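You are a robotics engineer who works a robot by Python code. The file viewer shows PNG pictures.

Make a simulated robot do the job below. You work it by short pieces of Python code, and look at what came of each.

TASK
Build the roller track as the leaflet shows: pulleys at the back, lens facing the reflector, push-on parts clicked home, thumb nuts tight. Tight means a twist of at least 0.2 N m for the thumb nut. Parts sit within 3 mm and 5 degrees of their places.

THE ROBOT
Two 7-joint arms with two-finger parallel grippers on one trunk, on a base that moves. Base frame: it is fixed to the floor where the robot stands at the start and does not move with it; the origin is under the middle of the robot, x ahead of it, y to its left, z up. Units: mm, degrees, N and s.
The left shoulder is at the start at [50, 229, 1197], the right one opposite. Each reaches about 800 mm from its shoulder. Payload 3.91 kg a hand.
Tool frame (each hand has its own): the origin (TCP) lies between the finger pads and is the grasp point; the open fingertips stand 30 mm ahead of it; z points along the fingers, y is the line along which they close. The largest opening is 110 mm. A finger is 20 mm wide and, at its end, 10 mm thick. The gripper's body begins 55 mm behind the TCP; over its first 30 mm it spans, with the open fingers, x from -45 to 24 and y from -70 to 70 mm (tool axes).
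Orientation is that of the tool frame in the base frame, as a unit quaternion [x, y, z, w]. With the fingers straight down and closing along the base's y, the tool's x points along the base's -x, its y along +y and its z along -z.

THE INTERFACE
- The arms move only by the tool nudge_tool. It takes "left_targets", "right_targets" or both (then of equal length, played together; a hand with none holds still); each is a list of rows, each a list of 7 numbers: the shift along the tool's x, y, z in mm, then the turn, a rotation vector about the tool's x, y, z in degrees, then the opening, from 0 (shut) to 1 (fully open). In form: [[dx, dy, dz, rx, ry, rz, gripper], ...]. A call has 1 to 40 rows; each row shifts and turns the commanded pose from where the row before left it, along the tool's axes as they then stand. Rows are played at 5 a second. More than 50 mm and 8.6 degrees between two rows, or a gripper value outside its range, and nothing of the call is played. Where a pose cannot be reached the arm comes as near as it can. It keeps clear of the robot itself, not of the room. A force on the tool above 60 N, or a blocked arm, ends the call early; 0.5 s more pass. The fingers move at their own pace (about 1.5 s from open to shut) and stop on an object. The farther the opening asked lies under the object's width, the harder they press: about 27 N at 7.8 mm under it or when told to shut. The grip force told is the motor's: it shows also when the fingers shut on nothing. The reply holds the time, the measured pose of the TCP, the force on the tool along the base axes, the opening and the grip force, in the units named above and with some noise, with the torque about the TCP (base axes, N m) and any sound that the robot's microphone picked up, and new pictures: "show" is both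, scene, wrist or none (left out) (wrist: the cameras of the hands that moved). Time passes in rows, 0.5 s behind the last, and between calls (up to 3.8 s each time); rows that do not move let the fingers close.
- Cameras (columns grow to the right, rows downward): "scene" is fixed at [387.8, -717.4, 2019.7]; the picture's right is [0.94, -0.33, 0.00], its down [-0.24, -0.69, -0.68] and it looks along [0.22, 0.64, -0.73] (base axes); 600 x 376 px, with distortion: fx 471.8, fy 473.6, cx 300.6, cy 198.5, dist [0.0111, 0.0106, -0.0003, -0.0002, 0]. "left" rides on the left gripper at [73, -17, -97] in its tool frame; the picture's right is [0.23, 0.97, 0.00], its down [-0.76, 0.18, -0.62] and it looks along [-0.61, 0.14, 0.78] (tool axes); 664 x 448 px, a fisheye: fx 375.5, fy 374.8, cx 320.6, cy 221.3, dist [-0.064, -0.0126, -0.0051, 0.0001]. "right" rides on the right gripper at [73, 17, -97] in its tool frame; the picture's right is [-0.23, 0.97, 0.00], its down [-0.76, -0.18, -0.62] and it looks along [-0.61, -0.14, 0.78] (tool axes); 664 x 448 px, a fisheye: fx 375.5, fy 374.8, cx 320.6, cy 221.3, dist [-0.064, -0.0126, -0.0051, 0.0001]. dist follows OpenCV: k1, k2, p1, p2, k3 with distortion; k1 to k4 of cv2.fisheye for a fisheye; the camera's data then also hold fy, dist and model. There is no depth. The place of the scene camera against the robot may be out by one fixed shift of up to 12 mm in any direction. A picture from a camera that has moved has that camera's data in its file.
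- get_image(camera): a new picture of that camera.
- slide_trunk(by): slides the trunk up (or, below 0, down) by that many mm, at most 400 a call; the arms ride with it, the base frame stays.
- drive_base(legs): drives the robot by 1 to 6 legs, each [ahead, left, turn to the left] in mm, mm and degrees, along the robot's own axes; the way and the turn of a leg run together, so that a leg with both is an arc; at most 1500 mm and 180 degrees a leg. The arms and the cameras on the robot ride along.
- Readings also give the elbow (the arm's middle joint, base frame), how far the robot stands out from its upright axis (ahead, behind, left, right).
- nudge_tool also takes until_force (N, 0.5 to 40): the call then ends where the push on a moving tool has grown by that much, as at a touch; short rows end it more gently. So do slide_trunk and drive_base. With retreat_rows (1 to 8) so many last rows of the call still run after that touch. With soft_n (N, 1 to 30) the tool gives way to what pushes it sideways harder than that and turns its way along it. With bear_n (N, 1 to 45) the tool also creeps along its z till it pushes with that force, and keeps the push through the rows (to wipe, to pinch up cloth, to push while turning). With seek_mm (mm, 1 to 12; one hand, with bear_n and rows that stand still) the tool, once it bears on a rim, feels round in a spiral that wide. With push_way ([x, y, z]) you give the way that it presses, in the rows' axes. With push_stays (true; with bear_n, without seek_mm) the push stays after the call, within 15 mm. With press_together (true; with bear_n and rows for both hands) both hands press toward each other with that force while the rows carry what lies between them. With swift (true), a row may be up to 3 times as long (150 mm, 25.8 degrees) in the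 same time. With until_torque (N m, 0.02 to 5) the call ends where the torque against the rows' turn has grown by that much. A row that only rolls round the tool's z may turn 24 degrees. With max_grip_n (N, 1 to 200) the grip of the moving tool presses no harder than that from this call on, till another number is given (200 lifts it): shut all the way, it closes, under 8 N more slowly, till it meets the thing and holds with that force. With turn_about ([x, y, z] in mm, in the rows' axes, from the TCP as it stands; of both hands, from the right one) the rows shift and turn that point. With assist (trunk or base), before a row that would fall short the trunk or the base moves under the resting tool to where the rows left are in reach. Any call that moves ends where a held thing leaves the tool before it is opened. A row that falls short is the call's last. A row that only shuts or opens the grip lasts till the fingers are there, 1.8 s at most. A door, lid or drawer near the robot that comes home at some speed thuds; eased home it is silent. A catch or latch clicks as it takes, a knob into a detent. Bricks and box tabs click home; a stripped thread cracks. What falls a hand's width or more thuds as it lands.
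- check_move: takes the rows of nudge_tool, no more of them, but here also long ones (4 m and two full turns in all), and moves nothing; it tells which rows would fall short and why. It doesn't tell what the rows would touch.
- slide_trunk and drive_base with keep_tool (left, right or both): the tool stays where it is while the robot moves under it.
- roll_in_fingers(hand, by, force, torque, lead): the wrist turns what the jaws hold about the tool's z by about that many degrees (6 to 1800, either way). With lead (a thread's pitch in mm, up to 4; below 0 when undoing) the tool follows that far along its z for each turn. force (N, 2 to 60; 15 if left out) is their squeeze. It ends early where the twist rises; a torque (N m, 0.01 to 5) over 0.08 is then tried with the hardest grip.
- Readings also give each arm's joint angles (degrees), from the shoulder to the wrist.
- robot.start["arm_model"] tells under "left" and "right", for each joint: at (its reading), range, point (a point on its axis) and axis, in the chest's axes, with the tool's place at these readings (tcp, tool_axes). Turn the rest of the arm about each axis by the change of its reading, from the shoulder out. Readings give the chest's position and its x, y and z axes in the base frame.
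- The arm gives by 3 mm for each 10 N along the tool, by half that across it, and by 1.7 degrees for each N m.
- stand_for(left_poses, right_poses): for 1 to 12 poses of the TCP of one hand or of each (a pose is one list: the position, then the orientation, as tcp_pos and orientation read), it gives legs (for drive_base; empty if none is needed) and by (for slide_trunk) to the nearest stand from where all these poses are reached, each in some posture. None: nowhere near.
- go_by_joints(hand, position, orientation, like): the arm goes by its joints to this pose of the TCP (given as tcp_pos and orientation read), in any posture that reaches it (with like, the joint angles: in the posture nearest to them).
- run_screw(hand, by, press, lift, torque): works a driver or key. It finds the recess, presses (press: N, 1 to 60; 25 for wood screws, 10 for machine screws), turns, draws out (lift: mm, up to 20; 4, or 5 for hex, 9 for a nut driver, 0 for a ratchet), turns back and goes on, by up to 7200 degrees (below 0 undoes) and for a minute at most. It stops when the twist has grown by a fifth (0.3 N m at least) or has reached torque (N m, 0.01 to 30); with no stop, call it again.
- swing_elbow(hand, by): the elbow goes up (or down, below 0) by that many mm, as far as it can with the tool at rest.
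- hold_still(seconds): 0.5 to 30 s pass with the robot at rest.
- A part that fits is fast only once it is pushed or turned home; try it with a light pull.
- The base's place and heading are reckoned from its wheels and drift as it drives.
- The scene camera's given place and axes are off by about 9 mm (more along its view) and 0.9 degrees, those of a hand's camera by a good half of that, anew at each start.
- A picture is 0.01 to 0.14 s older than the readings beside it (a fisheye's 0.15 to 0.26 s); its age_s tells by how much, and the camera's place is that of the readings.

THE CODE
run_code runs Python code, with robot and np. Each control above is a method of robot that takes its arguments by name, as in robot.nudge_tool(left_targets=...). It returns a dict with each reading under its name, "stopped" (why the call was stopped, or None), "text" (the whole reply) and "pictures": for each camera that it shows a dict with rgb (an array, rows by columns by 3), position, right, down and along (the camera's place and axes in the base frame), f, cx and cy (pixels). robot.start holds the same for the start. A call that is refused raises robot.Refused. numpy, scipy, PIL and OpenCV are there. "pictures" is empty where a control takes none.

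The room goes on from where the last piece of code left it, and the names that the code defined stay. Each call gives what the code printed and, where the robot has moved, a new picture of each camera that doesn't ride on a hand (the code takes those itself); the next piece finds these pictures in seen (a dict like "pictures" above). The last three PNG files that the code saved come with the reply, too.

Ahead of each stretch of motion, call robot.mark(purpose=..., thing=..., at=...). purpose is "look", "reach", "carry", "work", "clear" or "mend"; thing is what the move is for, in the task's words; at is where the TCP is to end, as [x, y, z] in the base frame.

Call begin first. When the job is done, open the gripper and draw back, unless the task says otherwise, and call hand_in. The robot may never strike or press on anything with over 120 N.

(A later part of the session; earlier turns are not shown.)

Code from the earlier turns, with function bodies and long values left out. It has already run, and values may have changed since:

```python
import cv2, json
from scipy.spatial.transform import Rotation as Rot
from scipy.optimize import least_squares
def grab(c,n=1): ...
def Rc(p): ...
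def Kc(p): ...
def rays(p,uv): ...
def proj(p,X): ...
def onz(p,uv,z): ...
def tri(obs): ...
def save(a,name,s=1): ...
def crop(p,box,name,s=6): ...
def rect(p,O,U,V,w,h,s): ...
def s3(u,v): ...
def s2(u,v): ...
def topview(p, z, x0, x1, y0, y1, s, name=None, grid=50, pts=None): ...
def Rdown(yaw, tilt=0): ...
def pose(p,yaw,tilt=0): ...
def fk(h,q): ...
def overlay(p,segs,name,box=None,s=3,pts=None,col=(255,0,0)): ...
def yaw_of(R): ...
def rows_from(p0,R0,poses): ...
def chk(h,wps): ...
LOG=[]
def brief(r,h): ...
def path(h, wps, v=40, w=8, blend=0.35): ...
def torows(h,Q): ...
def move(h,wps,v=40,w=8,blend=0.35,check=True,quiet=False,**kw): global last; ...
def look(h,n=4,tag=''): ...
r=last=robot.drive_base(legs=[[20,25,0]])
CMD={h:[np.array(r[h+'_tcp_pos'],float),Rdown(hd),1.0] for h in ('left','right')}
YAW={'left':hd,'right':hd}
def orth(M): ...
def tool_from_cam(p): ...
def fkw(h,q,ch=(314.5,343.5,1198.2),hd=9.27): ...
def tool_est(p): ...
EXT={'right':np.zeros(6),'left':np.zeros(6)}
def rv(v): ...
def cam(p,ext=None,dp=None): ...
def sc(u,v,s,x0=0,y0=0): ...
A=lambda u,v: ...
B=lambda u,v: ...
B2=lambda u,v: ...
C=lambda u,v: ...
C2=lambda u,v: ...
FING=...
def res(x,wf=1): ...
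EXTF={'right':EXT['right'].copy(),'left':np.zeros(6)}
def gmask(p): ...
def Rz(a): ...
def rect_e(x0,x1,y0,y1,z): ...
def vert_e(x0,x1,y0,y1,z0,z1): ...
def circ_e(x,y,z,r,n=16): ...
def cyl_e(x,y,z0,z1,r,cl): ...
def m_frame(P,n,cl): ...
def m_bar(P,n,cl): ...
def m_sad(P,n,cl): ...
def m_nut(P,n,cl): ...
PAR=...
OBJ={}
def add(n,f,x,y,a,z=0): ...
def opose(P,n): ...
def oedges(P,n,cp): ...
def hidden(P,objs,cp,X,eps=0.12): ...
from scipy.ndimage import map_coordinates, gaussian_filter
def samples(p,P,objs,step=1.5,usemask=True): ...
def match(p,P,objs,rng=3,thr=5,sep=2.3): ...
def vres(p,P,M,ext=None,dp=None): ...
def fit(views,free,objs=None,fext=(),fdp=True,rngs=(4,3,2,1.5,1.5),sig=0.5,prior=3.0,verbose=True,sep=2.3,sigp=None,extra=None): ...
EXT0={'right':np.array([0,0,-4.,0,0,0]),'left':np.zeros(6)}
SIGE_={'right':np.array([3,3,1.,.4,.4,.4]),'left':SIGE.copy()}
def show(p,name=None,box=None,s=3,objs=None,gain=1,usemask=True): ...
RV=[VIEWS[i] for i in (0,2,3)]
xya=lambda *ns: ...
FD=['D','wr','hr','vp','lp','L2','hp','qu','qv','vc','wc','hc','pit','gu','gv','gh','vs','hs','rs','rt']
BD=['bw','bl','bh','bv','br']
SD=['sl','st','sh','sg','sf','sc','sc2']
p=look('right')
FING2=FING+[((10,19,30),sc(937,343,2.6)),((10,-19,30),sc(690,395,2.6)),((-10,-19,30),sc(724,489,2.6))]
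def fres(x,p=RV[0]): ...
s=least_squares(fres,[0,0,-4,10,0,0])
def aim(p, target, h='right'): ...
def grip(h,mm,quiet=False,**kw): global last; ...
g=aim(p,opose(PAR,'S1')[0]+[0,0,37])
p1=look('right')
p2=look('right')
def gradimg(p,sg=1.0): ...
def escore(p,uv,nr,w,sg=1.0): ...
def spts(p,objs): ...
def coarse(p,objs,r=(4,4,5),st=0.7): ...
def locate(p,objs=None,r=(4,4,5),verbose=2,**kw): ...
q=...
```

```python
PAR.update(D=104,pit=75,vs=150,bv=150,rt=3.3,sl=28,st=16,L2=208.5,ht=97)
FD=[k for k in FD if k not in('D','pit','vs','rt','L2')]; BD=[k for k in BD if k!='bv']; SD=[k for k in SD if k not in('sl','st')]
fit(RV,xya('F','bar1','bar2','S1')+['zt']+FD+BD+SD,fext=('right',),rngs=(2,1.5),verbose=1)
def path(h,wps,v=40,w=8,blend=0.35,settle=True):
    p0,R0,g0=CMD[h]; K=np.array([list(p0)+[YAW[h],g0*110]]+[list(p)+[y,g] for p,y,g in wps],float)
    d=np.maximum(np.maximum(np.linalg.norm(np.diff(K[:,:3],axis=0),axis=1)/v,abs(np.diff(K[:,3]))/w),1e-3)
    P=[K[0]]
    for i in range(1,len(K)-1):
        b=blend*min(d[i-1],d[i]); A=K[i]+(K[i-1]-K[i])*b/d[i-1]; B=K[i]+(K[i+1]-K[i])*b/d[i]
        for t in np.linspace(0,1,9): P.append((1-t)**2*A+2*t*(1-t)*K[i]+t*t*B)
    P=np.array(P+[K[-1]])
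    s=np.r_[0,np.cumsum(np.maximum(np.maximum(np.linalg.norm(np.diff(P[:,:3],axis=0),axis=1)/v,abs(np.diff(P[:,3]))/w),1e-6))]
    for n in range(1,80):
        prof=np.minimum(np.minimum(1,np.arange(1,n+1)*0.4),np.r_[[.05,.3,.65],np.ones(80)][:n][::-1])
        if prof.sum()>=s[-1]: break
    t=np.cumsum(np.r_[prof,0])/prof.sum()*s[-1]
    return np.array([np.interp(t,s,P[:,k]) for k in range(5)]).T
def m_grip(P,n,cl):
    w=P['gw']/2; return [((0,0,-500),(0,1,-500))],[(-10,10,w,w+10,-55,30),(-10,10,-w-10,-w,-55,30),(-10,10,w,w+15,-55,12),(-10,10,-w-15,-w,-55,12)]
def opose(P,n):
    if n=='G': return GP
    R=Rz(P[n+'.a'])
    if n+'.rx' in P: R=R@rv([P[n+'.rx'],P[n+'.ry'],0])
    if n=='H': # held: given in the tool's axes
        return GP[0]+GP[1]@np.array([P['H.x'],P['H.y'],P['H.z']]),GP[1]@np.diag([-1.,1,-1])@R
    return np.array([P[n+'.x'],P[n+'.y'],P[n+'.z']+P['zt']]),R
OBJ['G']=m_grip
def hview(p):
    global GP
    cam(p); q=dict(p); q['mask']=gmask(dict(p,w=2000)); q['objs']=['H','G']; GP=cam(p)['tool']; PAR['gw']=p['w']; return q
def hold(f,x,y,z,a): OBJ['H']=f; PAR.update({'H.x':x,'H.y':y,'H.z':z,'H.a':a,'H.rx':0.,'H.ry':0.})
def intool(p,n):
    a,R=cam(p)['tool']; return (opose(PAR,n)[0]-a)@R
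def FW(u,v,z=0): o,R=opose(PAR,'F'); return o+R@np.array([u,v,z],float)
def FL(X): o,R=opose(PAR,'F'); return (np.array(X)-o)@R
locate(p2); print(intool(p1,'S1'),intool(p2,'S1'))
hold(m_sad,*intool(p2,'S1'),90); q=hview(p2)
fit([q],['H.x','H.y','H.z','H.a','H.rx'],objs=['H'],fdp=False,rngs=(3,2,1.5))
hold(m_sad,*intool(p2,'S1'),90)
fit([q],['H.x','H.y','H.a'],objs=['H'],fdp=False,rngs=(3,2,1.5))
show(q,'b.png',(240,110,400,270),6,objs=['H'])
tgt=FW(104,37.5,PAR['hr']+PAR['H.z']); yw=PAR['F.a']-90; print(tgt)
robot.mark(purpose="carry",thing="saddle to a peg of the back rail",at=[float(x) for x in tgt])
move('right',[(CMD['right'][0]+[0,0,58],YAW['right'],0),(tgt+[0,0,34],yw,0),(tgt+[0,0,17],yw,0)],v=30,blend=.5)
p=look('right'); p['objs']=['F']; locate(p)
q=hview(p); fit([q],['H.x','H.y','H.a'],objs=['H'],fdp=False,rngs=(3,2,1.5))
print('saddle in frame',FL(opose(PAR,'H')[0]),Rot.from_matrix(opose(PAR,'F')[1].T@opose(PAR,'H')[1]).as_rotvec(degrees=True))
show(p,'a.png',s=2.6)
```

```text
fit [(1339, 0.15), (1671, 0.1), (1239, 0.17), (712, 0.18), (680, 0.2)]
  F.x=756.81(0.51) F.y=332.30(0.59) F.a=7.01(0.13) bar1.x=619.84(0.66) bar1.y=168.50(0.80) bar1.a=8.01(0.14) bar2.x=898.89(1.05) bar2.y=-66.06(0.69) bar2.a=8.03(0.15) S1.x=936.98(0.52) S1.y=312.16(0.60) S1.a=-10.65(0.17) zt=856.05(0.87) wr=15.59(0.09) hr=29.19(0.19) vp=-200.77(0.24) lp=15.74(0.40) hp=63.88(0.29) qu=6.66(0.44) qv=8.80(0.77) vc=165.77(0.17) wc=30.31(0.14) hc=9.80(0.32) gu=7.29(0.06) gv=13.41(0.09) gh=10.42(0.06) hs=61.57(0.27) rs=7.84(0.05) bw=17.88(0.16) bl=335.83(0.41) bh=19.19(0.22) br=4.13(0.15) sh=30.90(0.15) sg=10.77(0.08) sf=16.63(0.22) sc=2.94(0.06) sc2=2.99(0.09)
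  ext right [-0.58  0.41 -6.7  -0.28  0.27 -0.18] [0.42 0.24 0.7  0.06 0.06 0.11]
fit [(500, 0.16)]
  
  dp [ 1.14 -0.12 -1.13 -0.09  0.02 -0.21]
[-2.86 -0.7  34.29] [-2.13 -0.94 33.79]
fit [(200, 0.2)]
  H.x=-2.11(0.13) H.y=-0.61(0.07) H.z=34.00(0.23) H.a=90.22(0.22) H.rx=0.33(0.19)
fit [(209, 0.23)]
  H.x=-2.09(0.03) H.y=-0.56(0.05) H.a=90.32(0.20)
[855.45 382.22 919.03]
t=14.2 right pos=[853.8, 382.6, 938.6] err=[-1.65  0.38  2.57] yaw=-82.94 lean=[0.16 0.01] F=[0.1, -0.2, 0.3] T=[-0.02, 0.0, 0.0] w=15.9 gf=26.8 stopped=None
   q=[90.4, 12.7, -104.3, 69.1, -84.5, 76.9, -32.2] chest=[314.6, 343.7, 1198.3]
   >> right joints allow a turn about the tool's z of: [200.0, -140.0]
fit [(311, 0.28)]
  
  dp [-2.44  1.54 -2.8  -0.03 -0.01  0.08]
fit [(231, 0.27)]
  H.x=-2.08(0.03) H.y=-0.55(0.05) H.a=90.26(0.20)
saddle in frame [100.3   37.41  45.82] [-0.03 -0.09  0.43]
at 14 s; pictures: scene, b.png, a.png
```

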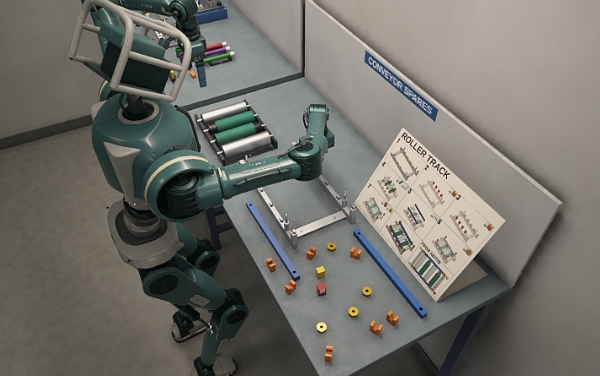

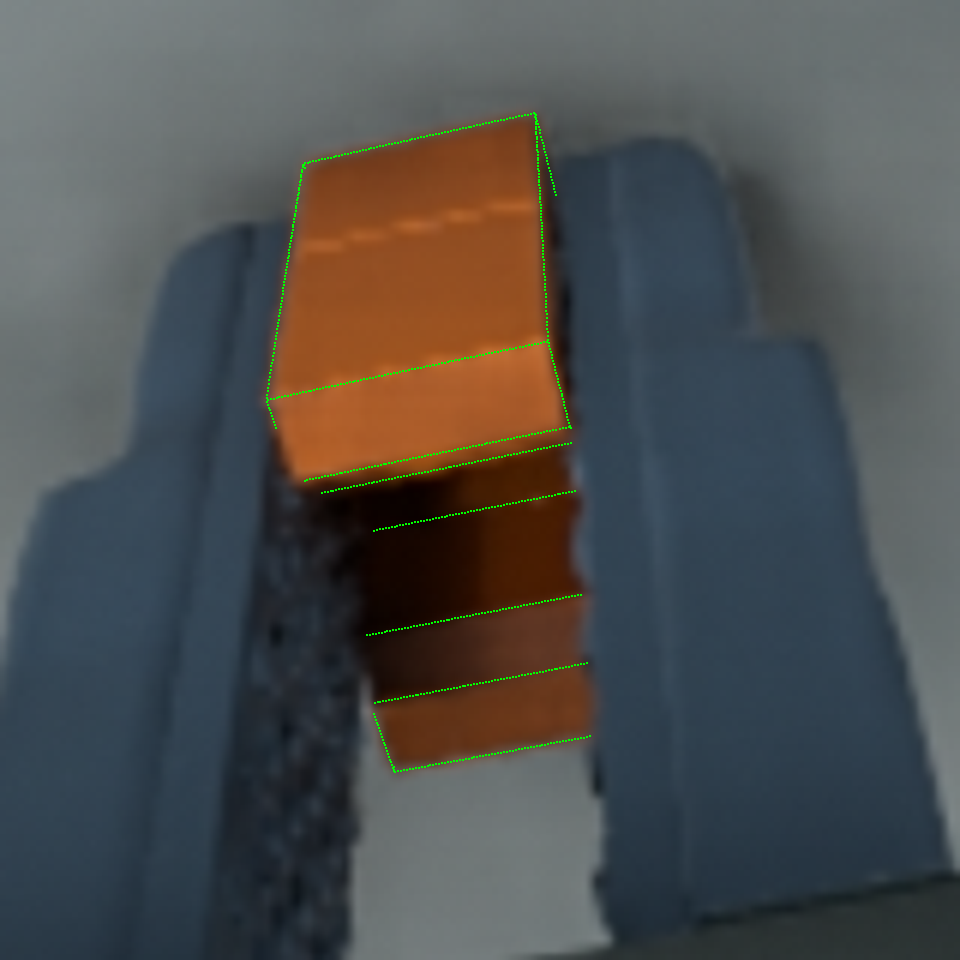

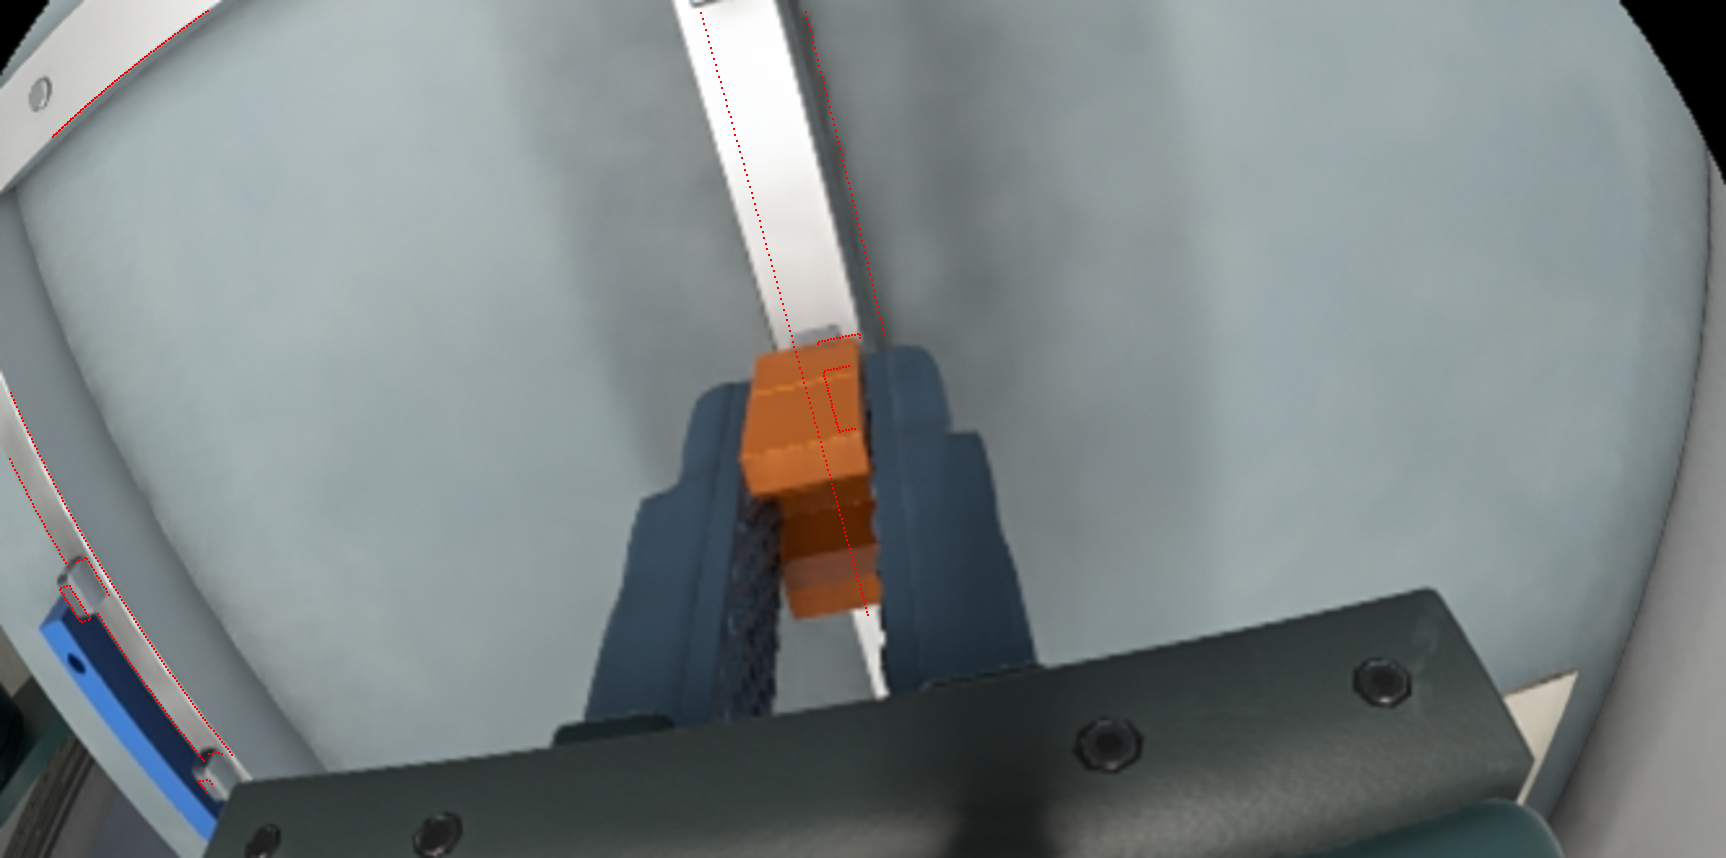

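```python
def gmask(p):
    h=p['hand']; m=np.zeros((448,664),np.uint8)
    body={'right':[(50,448),(52,400),(66,355),(80,312),(88,299),(115,297),(230,283),(370,262),(495,235),(548,222),(572,217),(590,245),(602,283),(595,315),(627,400),(618,448)],
          'left':[(0,448),(0,360),(8,305),(25,262),(40,242),(75,250),(118,280),(230,305),(400,329),(520,330),(552,327),(574,400),(580,448)]}[h]
    cv2.fillPoly(m,[np.array(body,np.int32)],1)
    c=cam(p,EXTF[h]); a,R=c['tool']; w=p['w']/2
    if w<100:
      for s in (1,-1):
        for (t,z0,z1) in [(10.5,0,30.5),(17,-55,12)]:
            P=np.array([(x,s*y,z) for x in(-10,10) for y in (w,w+t) for z in np.linspace(z0,z1,4)])
            cv2.fillConvexPoly(m,cv2.convexHull(np.round(proj(c,a+P@R.T)).astype(np.int32)),1)
    m=cv2.dilate(m,np.ones((7,7),np.uint8))
    yy,xx=np.mgrid[:448,:664]; m[np.hypot(xx-320.6,yy-221.3)>362]=1; m[:3]=1;m[-3:]=1;m[:,:3]=1;m[:,-3:]=1
    return m
def maskheld(p):
    hview(p); c=cam(p); m=np.zeros((448,664),np.uint8); o,R=opose(PAR,'H')
    for b in OBJ['H'](PAR,'H',(c['position']-o)@R)[1]:
        if len(b)==6:
            ys=np.linspace(b[2],b[3],max(2,int((b[3]-b[2])/15)))
            Ps=[np.array([(x,y,z) for x in b[:2] for y in yy for z in b[4:]]) for yy in zip(ys[:-1],ys[1:])]
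        elif len(b)==5: Ps=[np.array([(b[0]+b[2]*np.cos(t),b[1]+b[2]*np.sin(t),z) for t in np.arange(0,6.3,.3) for z in b[3:5]])]
        else:
            xs=np.linspace(b[3],b[4],12); Ps=[np.array([(x,b[0]+b[2]*np.cos(t),b[1]+b[2]*np.sin(t)) for t in np.arange(0,6.3,.3) for x in xx]) for xx in zip(xs[:-1],xs[1:])]
        for P in Ps: cv2.fillConvexPoly(m,cv2.convexHull(np.round(proj(c,o+P@R.T)).astype(np.int32)),1)
    p['mask']=gmask(p)|cv2.dilate(m,np.ones((5,5),np.uint8))
def escore(p,uv,nr,w,sg=1.0):
    g=np.sqrt(sum((map_coordinates(gx,uv.T[::-1],order=1)*nr[:,0]+map_coordinates(gy,uv.T[::-1],order=1)*nr[:,1])**2 for gx,gy in gradimg(p,sg)))
    return (np.minimum(g,50)*np.sqrt(w)).sum()/np.sqrt(w).sum()
def coarse(p,objs,r=(4,4,5),st=0.7):
    c,X,Nn,W=spts(p,objs); ax=[np.arange(-int(a/st),int(a/st)+1)*st for a in r]
    G=np.array(np.meshgrid(*ax)).reshape(3,-1).T; sc_=np.array([escore(p,proj(c,X+d),Nn,W,1.5) for d in G])
    return G[int(np.argmax(sc_*(1-0.1*((G/np.maximum(r,1))**2).sum(1))))]
def held_in_frame(p):
    hview(p); o,R=opose(PAR,'H'); return FL(o),Rot.from_matrix(opose(PAR,'F')[1].T@R).as_rotvec(degrees=True)
p['dp']=np.zeros(6); p['objs']=['F','bar1']; maskheld(p); locate(p); print(held_in_frame(p), cam(p)['tool'][0]-p['cmd'])
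show(p,'a.png',s=2.6)
```

```text
fit [(540, 0.21)]
  
  dp [ 1.3   0.35 -0.14  0.04 -0.07 -0.24]
(array([103.9 ,  35.81,  48.48]), array([ 0.03, -0.16,  0.12])) [0.31 0.41 2.29]
at 14 s; pictures: a.png
```

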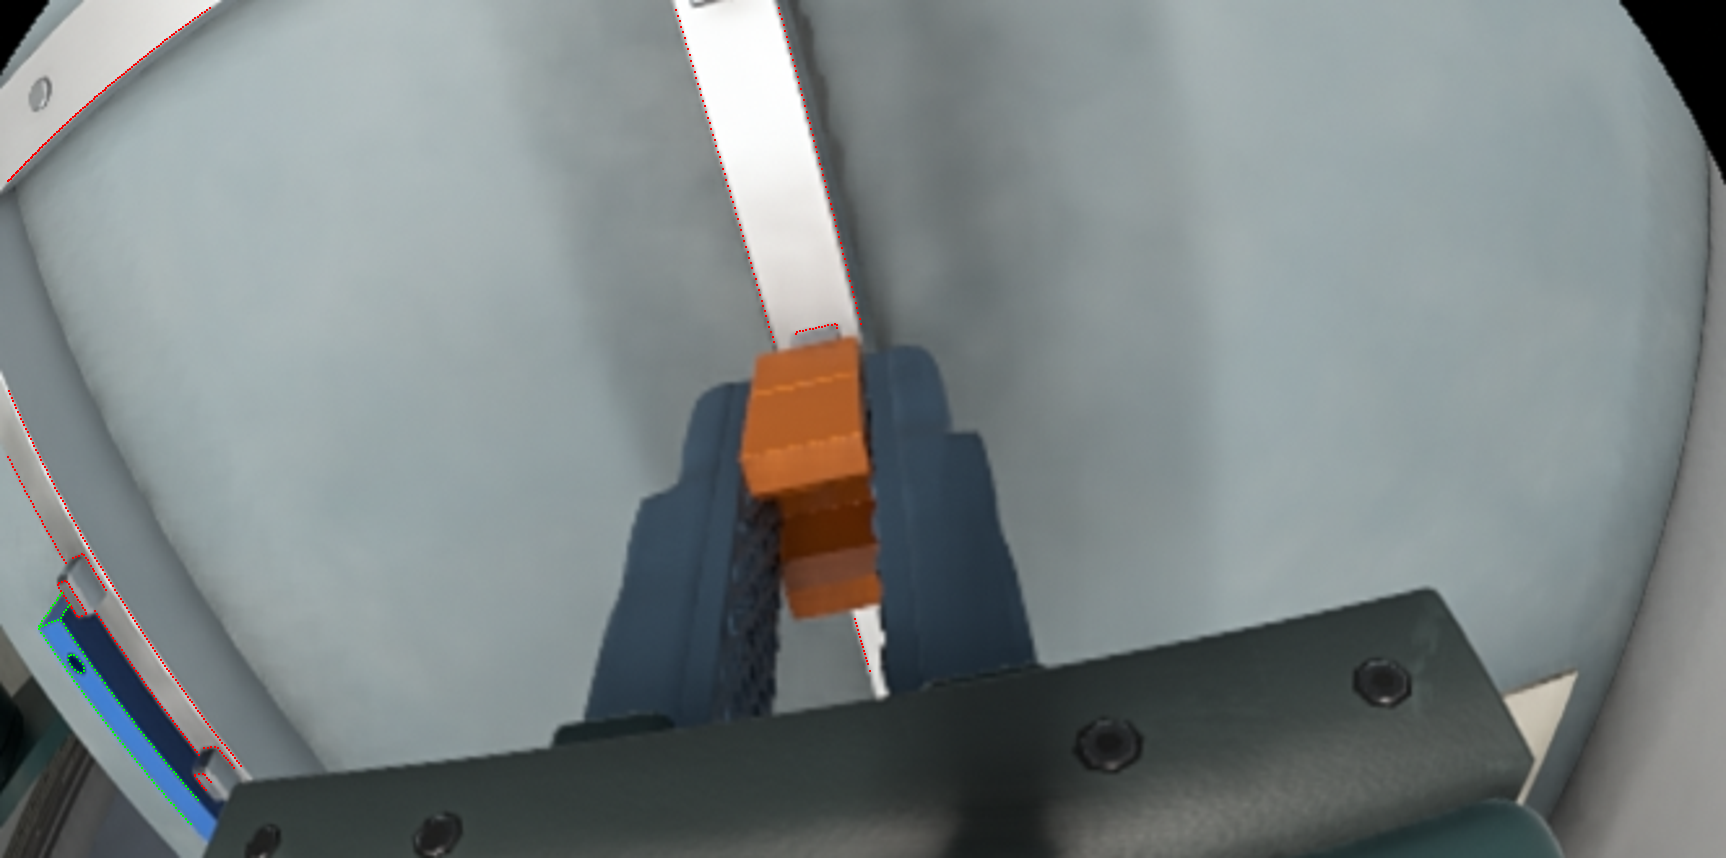

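```python
RV.append(p)
def rel(h,steps,g=None,quiet=False,**kw):
    # steps: world shifts (x,y,z[,yaw]) per row
    global last
    g=CMD[h][2]*110 if g is None else g; P=np.r_[CMD[h][0],YAW[h]]; Q=[]
    for s in steps: P=P+np.r_[s,0,0][:4]; Q.append(np.r_[P,g])
    r=last=robot.nudge_tool(**{h+'_targets':torows(h,Q)},**kw); LOG.append(r)
    CMD[h]=[P[:3].copy(),Rdown(P[3]),g/110]; YAW[h]=P[3]
    if not quiet: brief(r,h)
    return r
e,ang=held_in_frame(p); d=FW(104,37.5,e[2])-FW(*e); print(d)
robot.mark(purpose="work",thing="press the saddle home on its peg",at=[float(x) for x in FW(104,37.5,PAR['hr']+PAR['H.z'])])
r=rel('right',[d+[0,0,-3]]+[(0,0,-3)]*6,until_force=6)
p=look('right'); p['objs']=['F','bar1']; maskheld(p); locate(p); q=hview(p); fit([q],['H.x','H.y','H.a'],objs=['H'],fdp=False,rngs=(3,2,1.5)); print(held_in_frame(p), cam(p)['tool'][0]-p['cmd'])
show(p,'a.png',s=2.4)
```

```text
[-0.11  1.69  0.  ]
t=16.2 right pos=[854.1, 384.5, 920.4] err=[-1.25  0.6   5.37] yaw=-82.94 lean=[0.08 0.09] F=[-0.9, -2.2, -1.1] T=[0.07, 0.04, -0.02] w=15.9 gf=26.9 stopped=stopped in row 7 (right hand): the force on the tool changed by as much as was asked; the commanded pose now lies on the row's line, as far along as the tool got
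   q=[88.6, 12.0, -104.8, 67.8, -85.4, 75.5, -32.5] chest=[314.7, 343.5, 1198.2]
   >> right joints allow a turn about the tool's z of: [200.0, -140.0] | heard: snap | stopped in row 7 (right hand): the force on the tool changed by as much as was asked; the commanded pose now lies on the row's line, as far along as the tool got
fit [(480, 0.41)]
  
  dp [ 0.83  0.51 -0.33 -0.03 -0.01 -0.07]
fit [(214, 0.28)]
  H.x=-2.10(0.03) H.y=-0.55(0.05) H.a=90.24(0.21)
(array([104.11,  38.26,  30.14]), array([ 0.01, -0.04,  0.25])) [0.39 1.23 4.95]
at 16 s; pictures: scene, a.png
```

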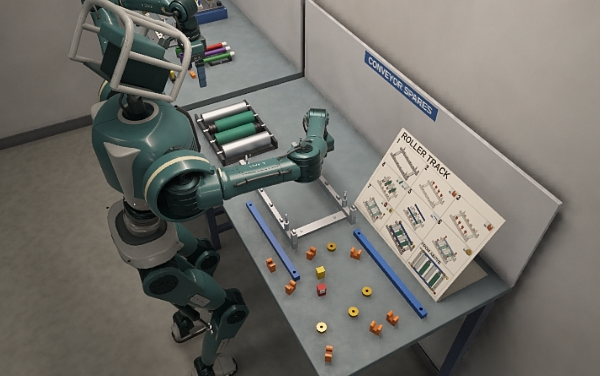

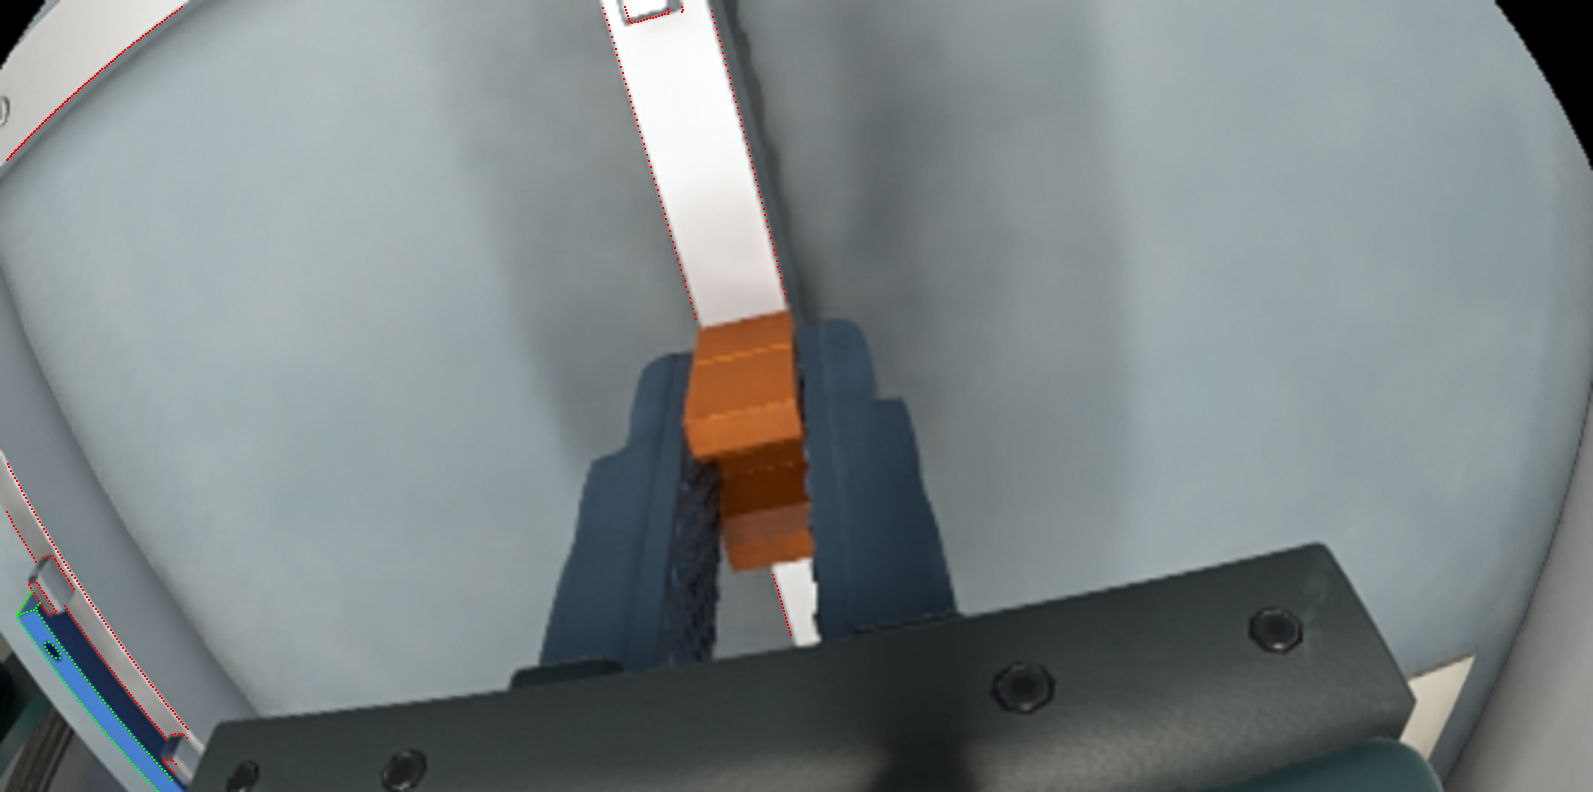

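```python
r=rel('right',[(0,0,-1.5)]*4,until_force=12)
r=rel('right',[(0,0,1)]*5,until_force=max(0,r['right_wrist_force'][2])+4)
```

```text
t=17.3 right pos=[854.1, 384.5, 920.4] err=[-1.25  0.6  11.37] yaw=-82.94 lean=[0.08 0.09] F=[-1.2, -4.5, 9.4] T=[-0.04, 0.11, 0.01] w=15.9 gf=26.9 stopped=None
   q=[88.5, 11.8, -104.8, 67.4, -85.4, 75.5, -32.7] chest=[315.4, 342.6, 1197.5]
   >> right joints allow a turn about the tool's z of: [200.0, -140.0]
t=18.4 right pos=[854.1, 384.5, 920.4] err=[-1.25  0.6   6.37] yaw=-83.03 lean=[0. 0.] F=[-2.4, -3.9, 2.4] T=[0.03, 0.07, -0.02] w=15.9 gf=26.7 stopped=None
   q=[88.6, 11.9, -104.8, 67.6, -85.4, 75.6, -32.5] chest=[314.4, 343.5, 1197.6]
   >> right joints allow a turn about the tool's z of: [200.0, -140.0]
at 18 s; pictures: scene
```

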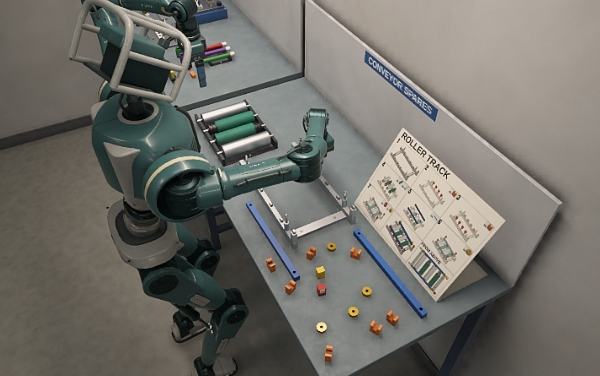

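```python
r=rel('right',[(0,0,1.5)]*3,until_force=8)
add('A2',m_sad,*FW(104,37.5)[:2],PAR['F.a'],PAR['hr'])
# coarse places of the loose parts
c0=cam(RV[0]); c2=cam(RV[1])
topview(c0,PAR['zt']+31,540,940,-300,150,3.2,'a.png',grid=20); topview(c2,PAR['zt']+31,540,940,-300,150,3.2,'b.png',grid=20)
```

```text
t=19.9 right pos=[854.5, 385.0, 921.6] err=[-0.85  1.1   3.07] yaw=-82.94 lean=[0.16 0.01] F=[0.7, 0.3, 1.6] T=[0.03, -0.03, 0.0] w=15.9 gf=27.3 stopped=stopped in row 3 (right hand): the force on the tool changed by as much as was asked; the commanded pose now lies on the row's line, as far along as the tool got
   q=[88.7, 12.0, -104.7, 67.8, -85.5, 75.6, -32.4] chest=[314.5, 343.9, 1197.7]
   >> right joints allow a turn about the tool's z of: [200.0, -140.0] | heard: pop | stopped in row 3 (right hand): the force on the tool changed by as much as was asked; the commanded pose now lies on the row's line, as far along as the tool got
at 20 s; pictures: scene, a.png, b.png
```

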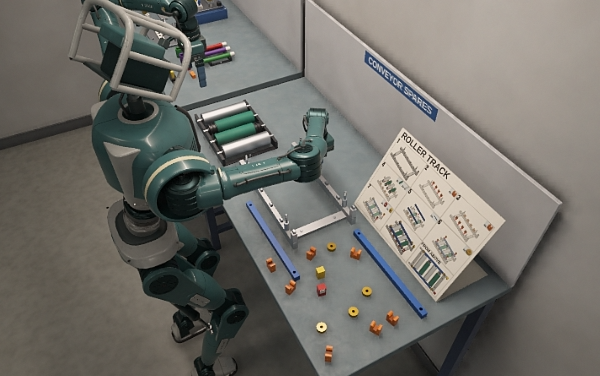

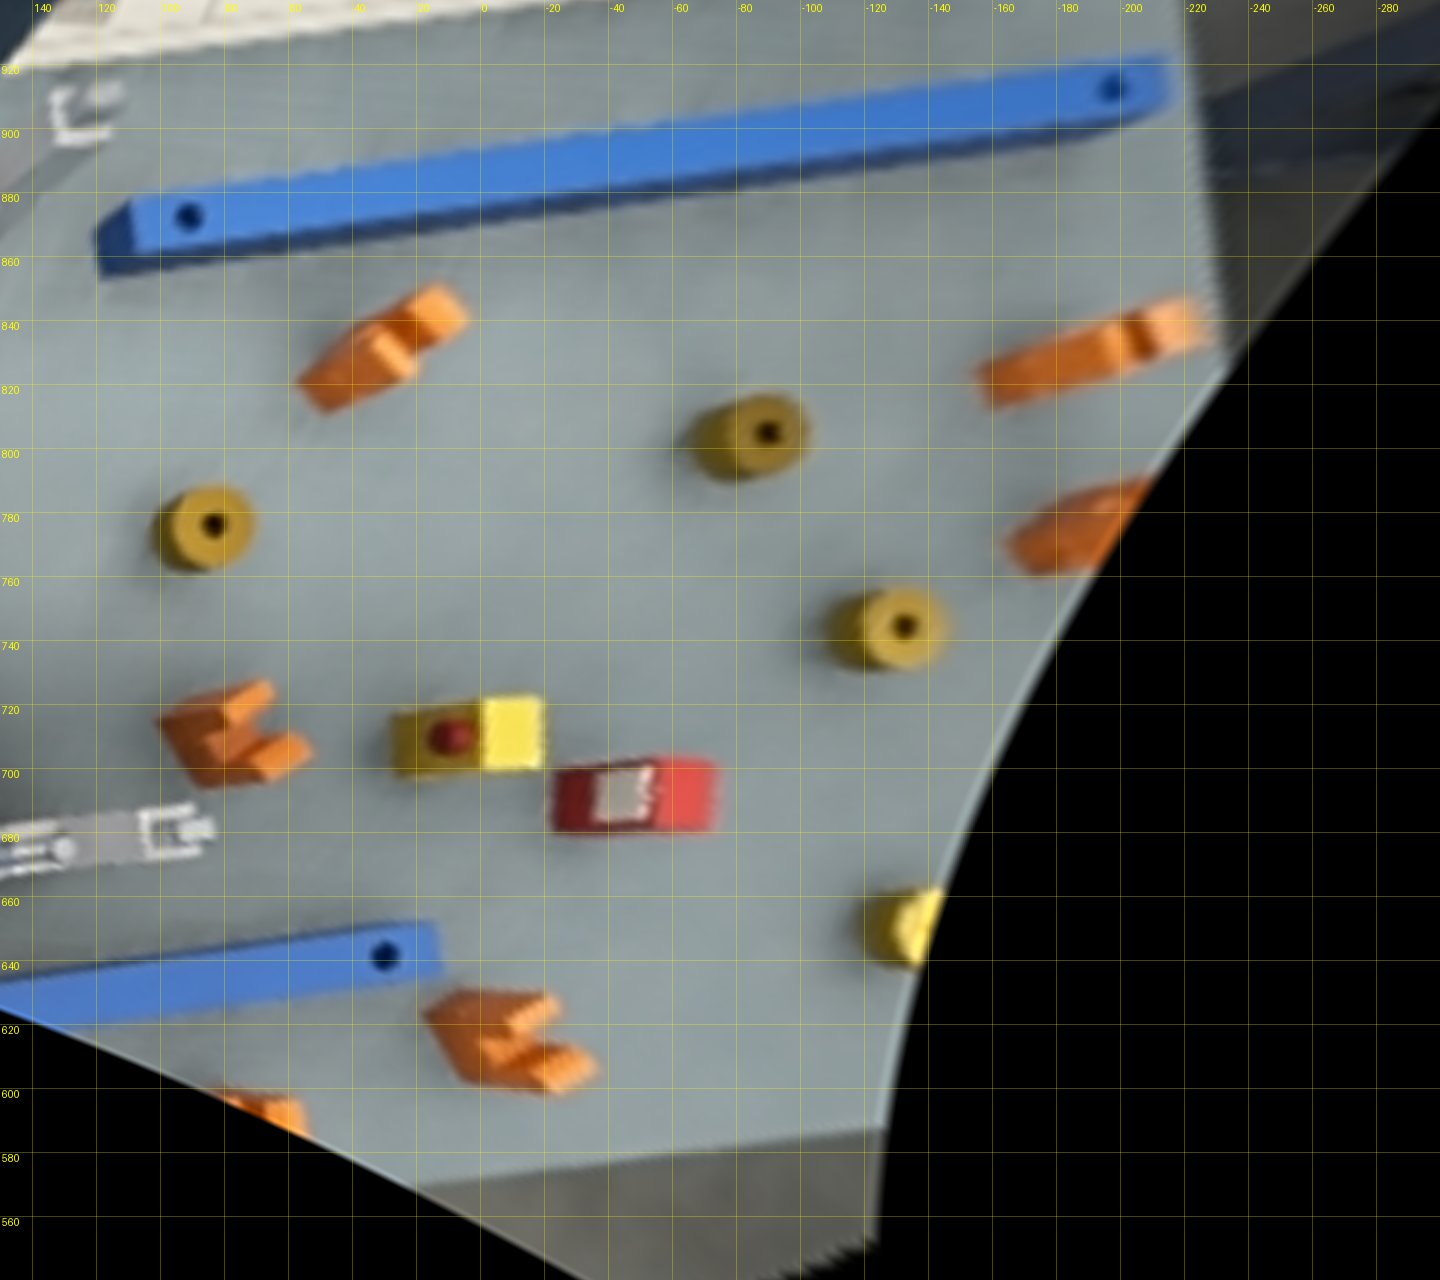

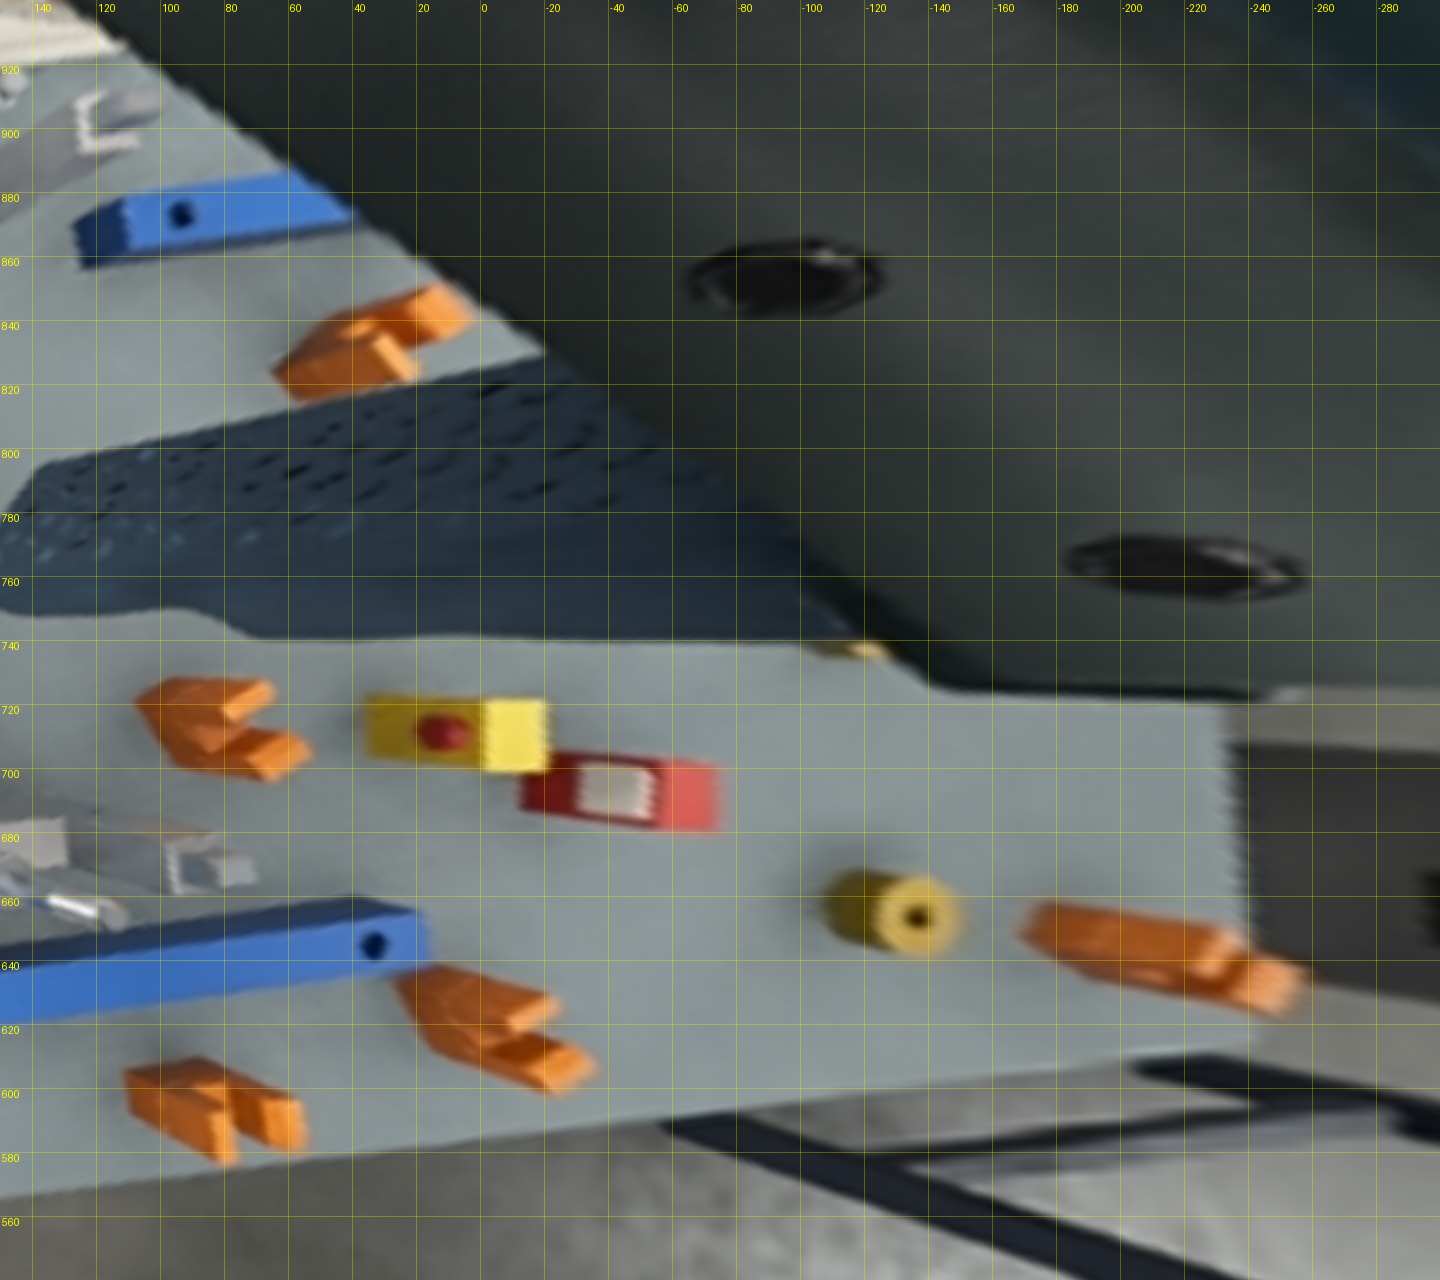

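```python
robot.mark(purpose="mend",thing="lift the freed saddle clear and press it home again",at=[float(x) for x in FW(104,37.5,PAR['hr']+PAR['H.z'])])
r=rel('right',[(0,-0.2,5),(0,-0.3,6)])
r=rel('right',[(0,0,-3)]*3+[(0,0,-2)]*6,until_force=13)
```

```text
t=20.7 right pos=[855.0, 384.6, 933.2] err=[-0.35  1.2   3.67] yaw=-82.94 lean=[0.16 0.01] F=[0.4, -0.5, -0.1] T=[-0.01, -0.02, 0.02] w=15.9 gf=27.3 stopped=None
   q=[89.7, 12.5, -104.3, 68.6, -85.0, 76.6, -32.2] chest=[314.7, 343.9, 1197.7]
   >> right joints allow a turn about the tool's z of: [200.0, -140.0]
t=23.1 right pos=[854.9, 384.4, 921.0] err=[-0.45  1.   12.47] yaw=-82.94 lean=[0. 0.] F=[-2.7, -1.2, 3.5] T=[0.04, 0.01, 0.0] w=15.9 gf=26.6 stopped=stopped in row 9 (right hand): the force on the tool changed by as much as was asked; the commanded pose now lies on the row's line, as far along as the tool got
   q=[88.5, 12.0, -104.6, 67.6, -85.6, 75.7, -32.6] chest=[314.2, 343.8, 1197.6]
   >> right joints allow a turn about the tool's z of: [200.0, -140.0] | heard: snap | stopped in row 9 (right hand): the force on the tool changed by as much as was asked; the commanded pose now lies on the row's line, as far along as the tool got
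at 23 s; pictures: scene
```

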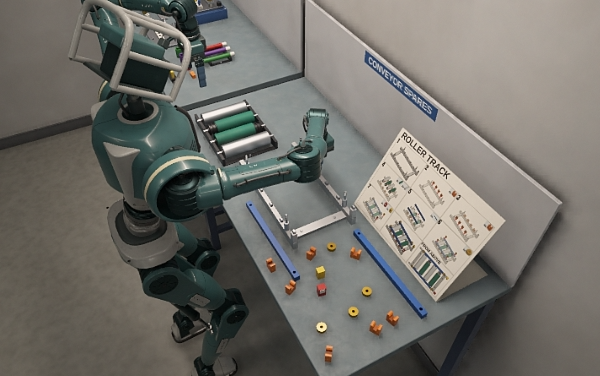

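```python
robot.mark(purpose="work",thing="try the saddle with a light pull",at=[float(x) for x in last['right_tcp_pos']])
r=rel('right',[(0,0,2),(0,0,1.6),(0,0,0),(0,0,0)])
for n,x,y,a in [('S2',587,68,-4),('S3',615,-21,-62),('S4',712,67,-60),('S5',835,20,40),('S6',834,-208,22),('S7',785,-215,35),('S8',637,-238,-30)]: add(n,m_sad,x,y,a)
for n,x,y in [('N1',780,73),('N2',811,-107),('N3',748,-152),('N4',648,-164)]: add(n,m_nut,x,y,0)
RV[0]['objs']=['F','bar1','bar2','S1','S3','S4','S5','S6','N1','N2','N3']; RV[1]['objs']=['F','bar1','bar2','S1','S2','S3','S4','S5','S8','N4']
for q in RV[:2]: q['mask']=gmask(q)
fit(RV[:2],xya('S2','S3','S4','S5','S6','S8')+[n+s for n in('N1','N2','N3','N4') for s in('.x','.y')]+['nr','ni'],fdp=False,rngs=(3,2,1.5),sep=1.5)
show(RV[0],'a.png',(0,0,170,220),6); show(RV[1],'b.png',(30,110,220,310),6)
```

```text
t=23.9 right pos=[854.9, 384.4, 921.0] err=[-0.45  1.    8.87] yaw=-82.94 lean=[0. 0.] F=[-1.2, 0.4, -5.2] T=[0.04, -0.02, -0.05] w=15.9 gf=27.2 stopped=None
   q=[88.6, 12.1, -104.6, 67.9, -85.6, 75.6, -32.4] chest=[315.0, 344.6, 1197.9]
   >> right joints allow a turn about the tool's z of: [200.0, -140.0]
fit [(1641, 0.14), (2038, 0.11)]
  S2.x=586.57(0.16) S2.y=69.00(0.17) S2.a=7.88(0.89) S3.x=613.48(0.13) S3.y=-22.61(0.21) S3.a=-57.85(1.13) S4.x=711.71(0.09) S4.y=66.50(0.15) S4.a=-57.93(0.79) S5.x=836.41(0.14) S5.y=18.19(0.19) S5.a=42.93(0.79) S6.x=834.83(0.41) S6.y=-210.21(0.84) S6.a=17.22(1.55) S8.x=636.53(0.31) S8.y=-241.14(0.87) S8.a=-28.76(1.49) N1.x=780.59(0.26) N1.y=70.89(0.24) N2.x=810.48(0.40) N2.y=-108.94(0.44) N3.x=747.47(0.46) N3.y=-153.32(0.49) N4.x=648.66(0.44) N4.y=-165.63(0.56) nr=13.06(0.15) ni=3.84(0.27)
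at 24 s; pictures: scene, a.png, b.png
```

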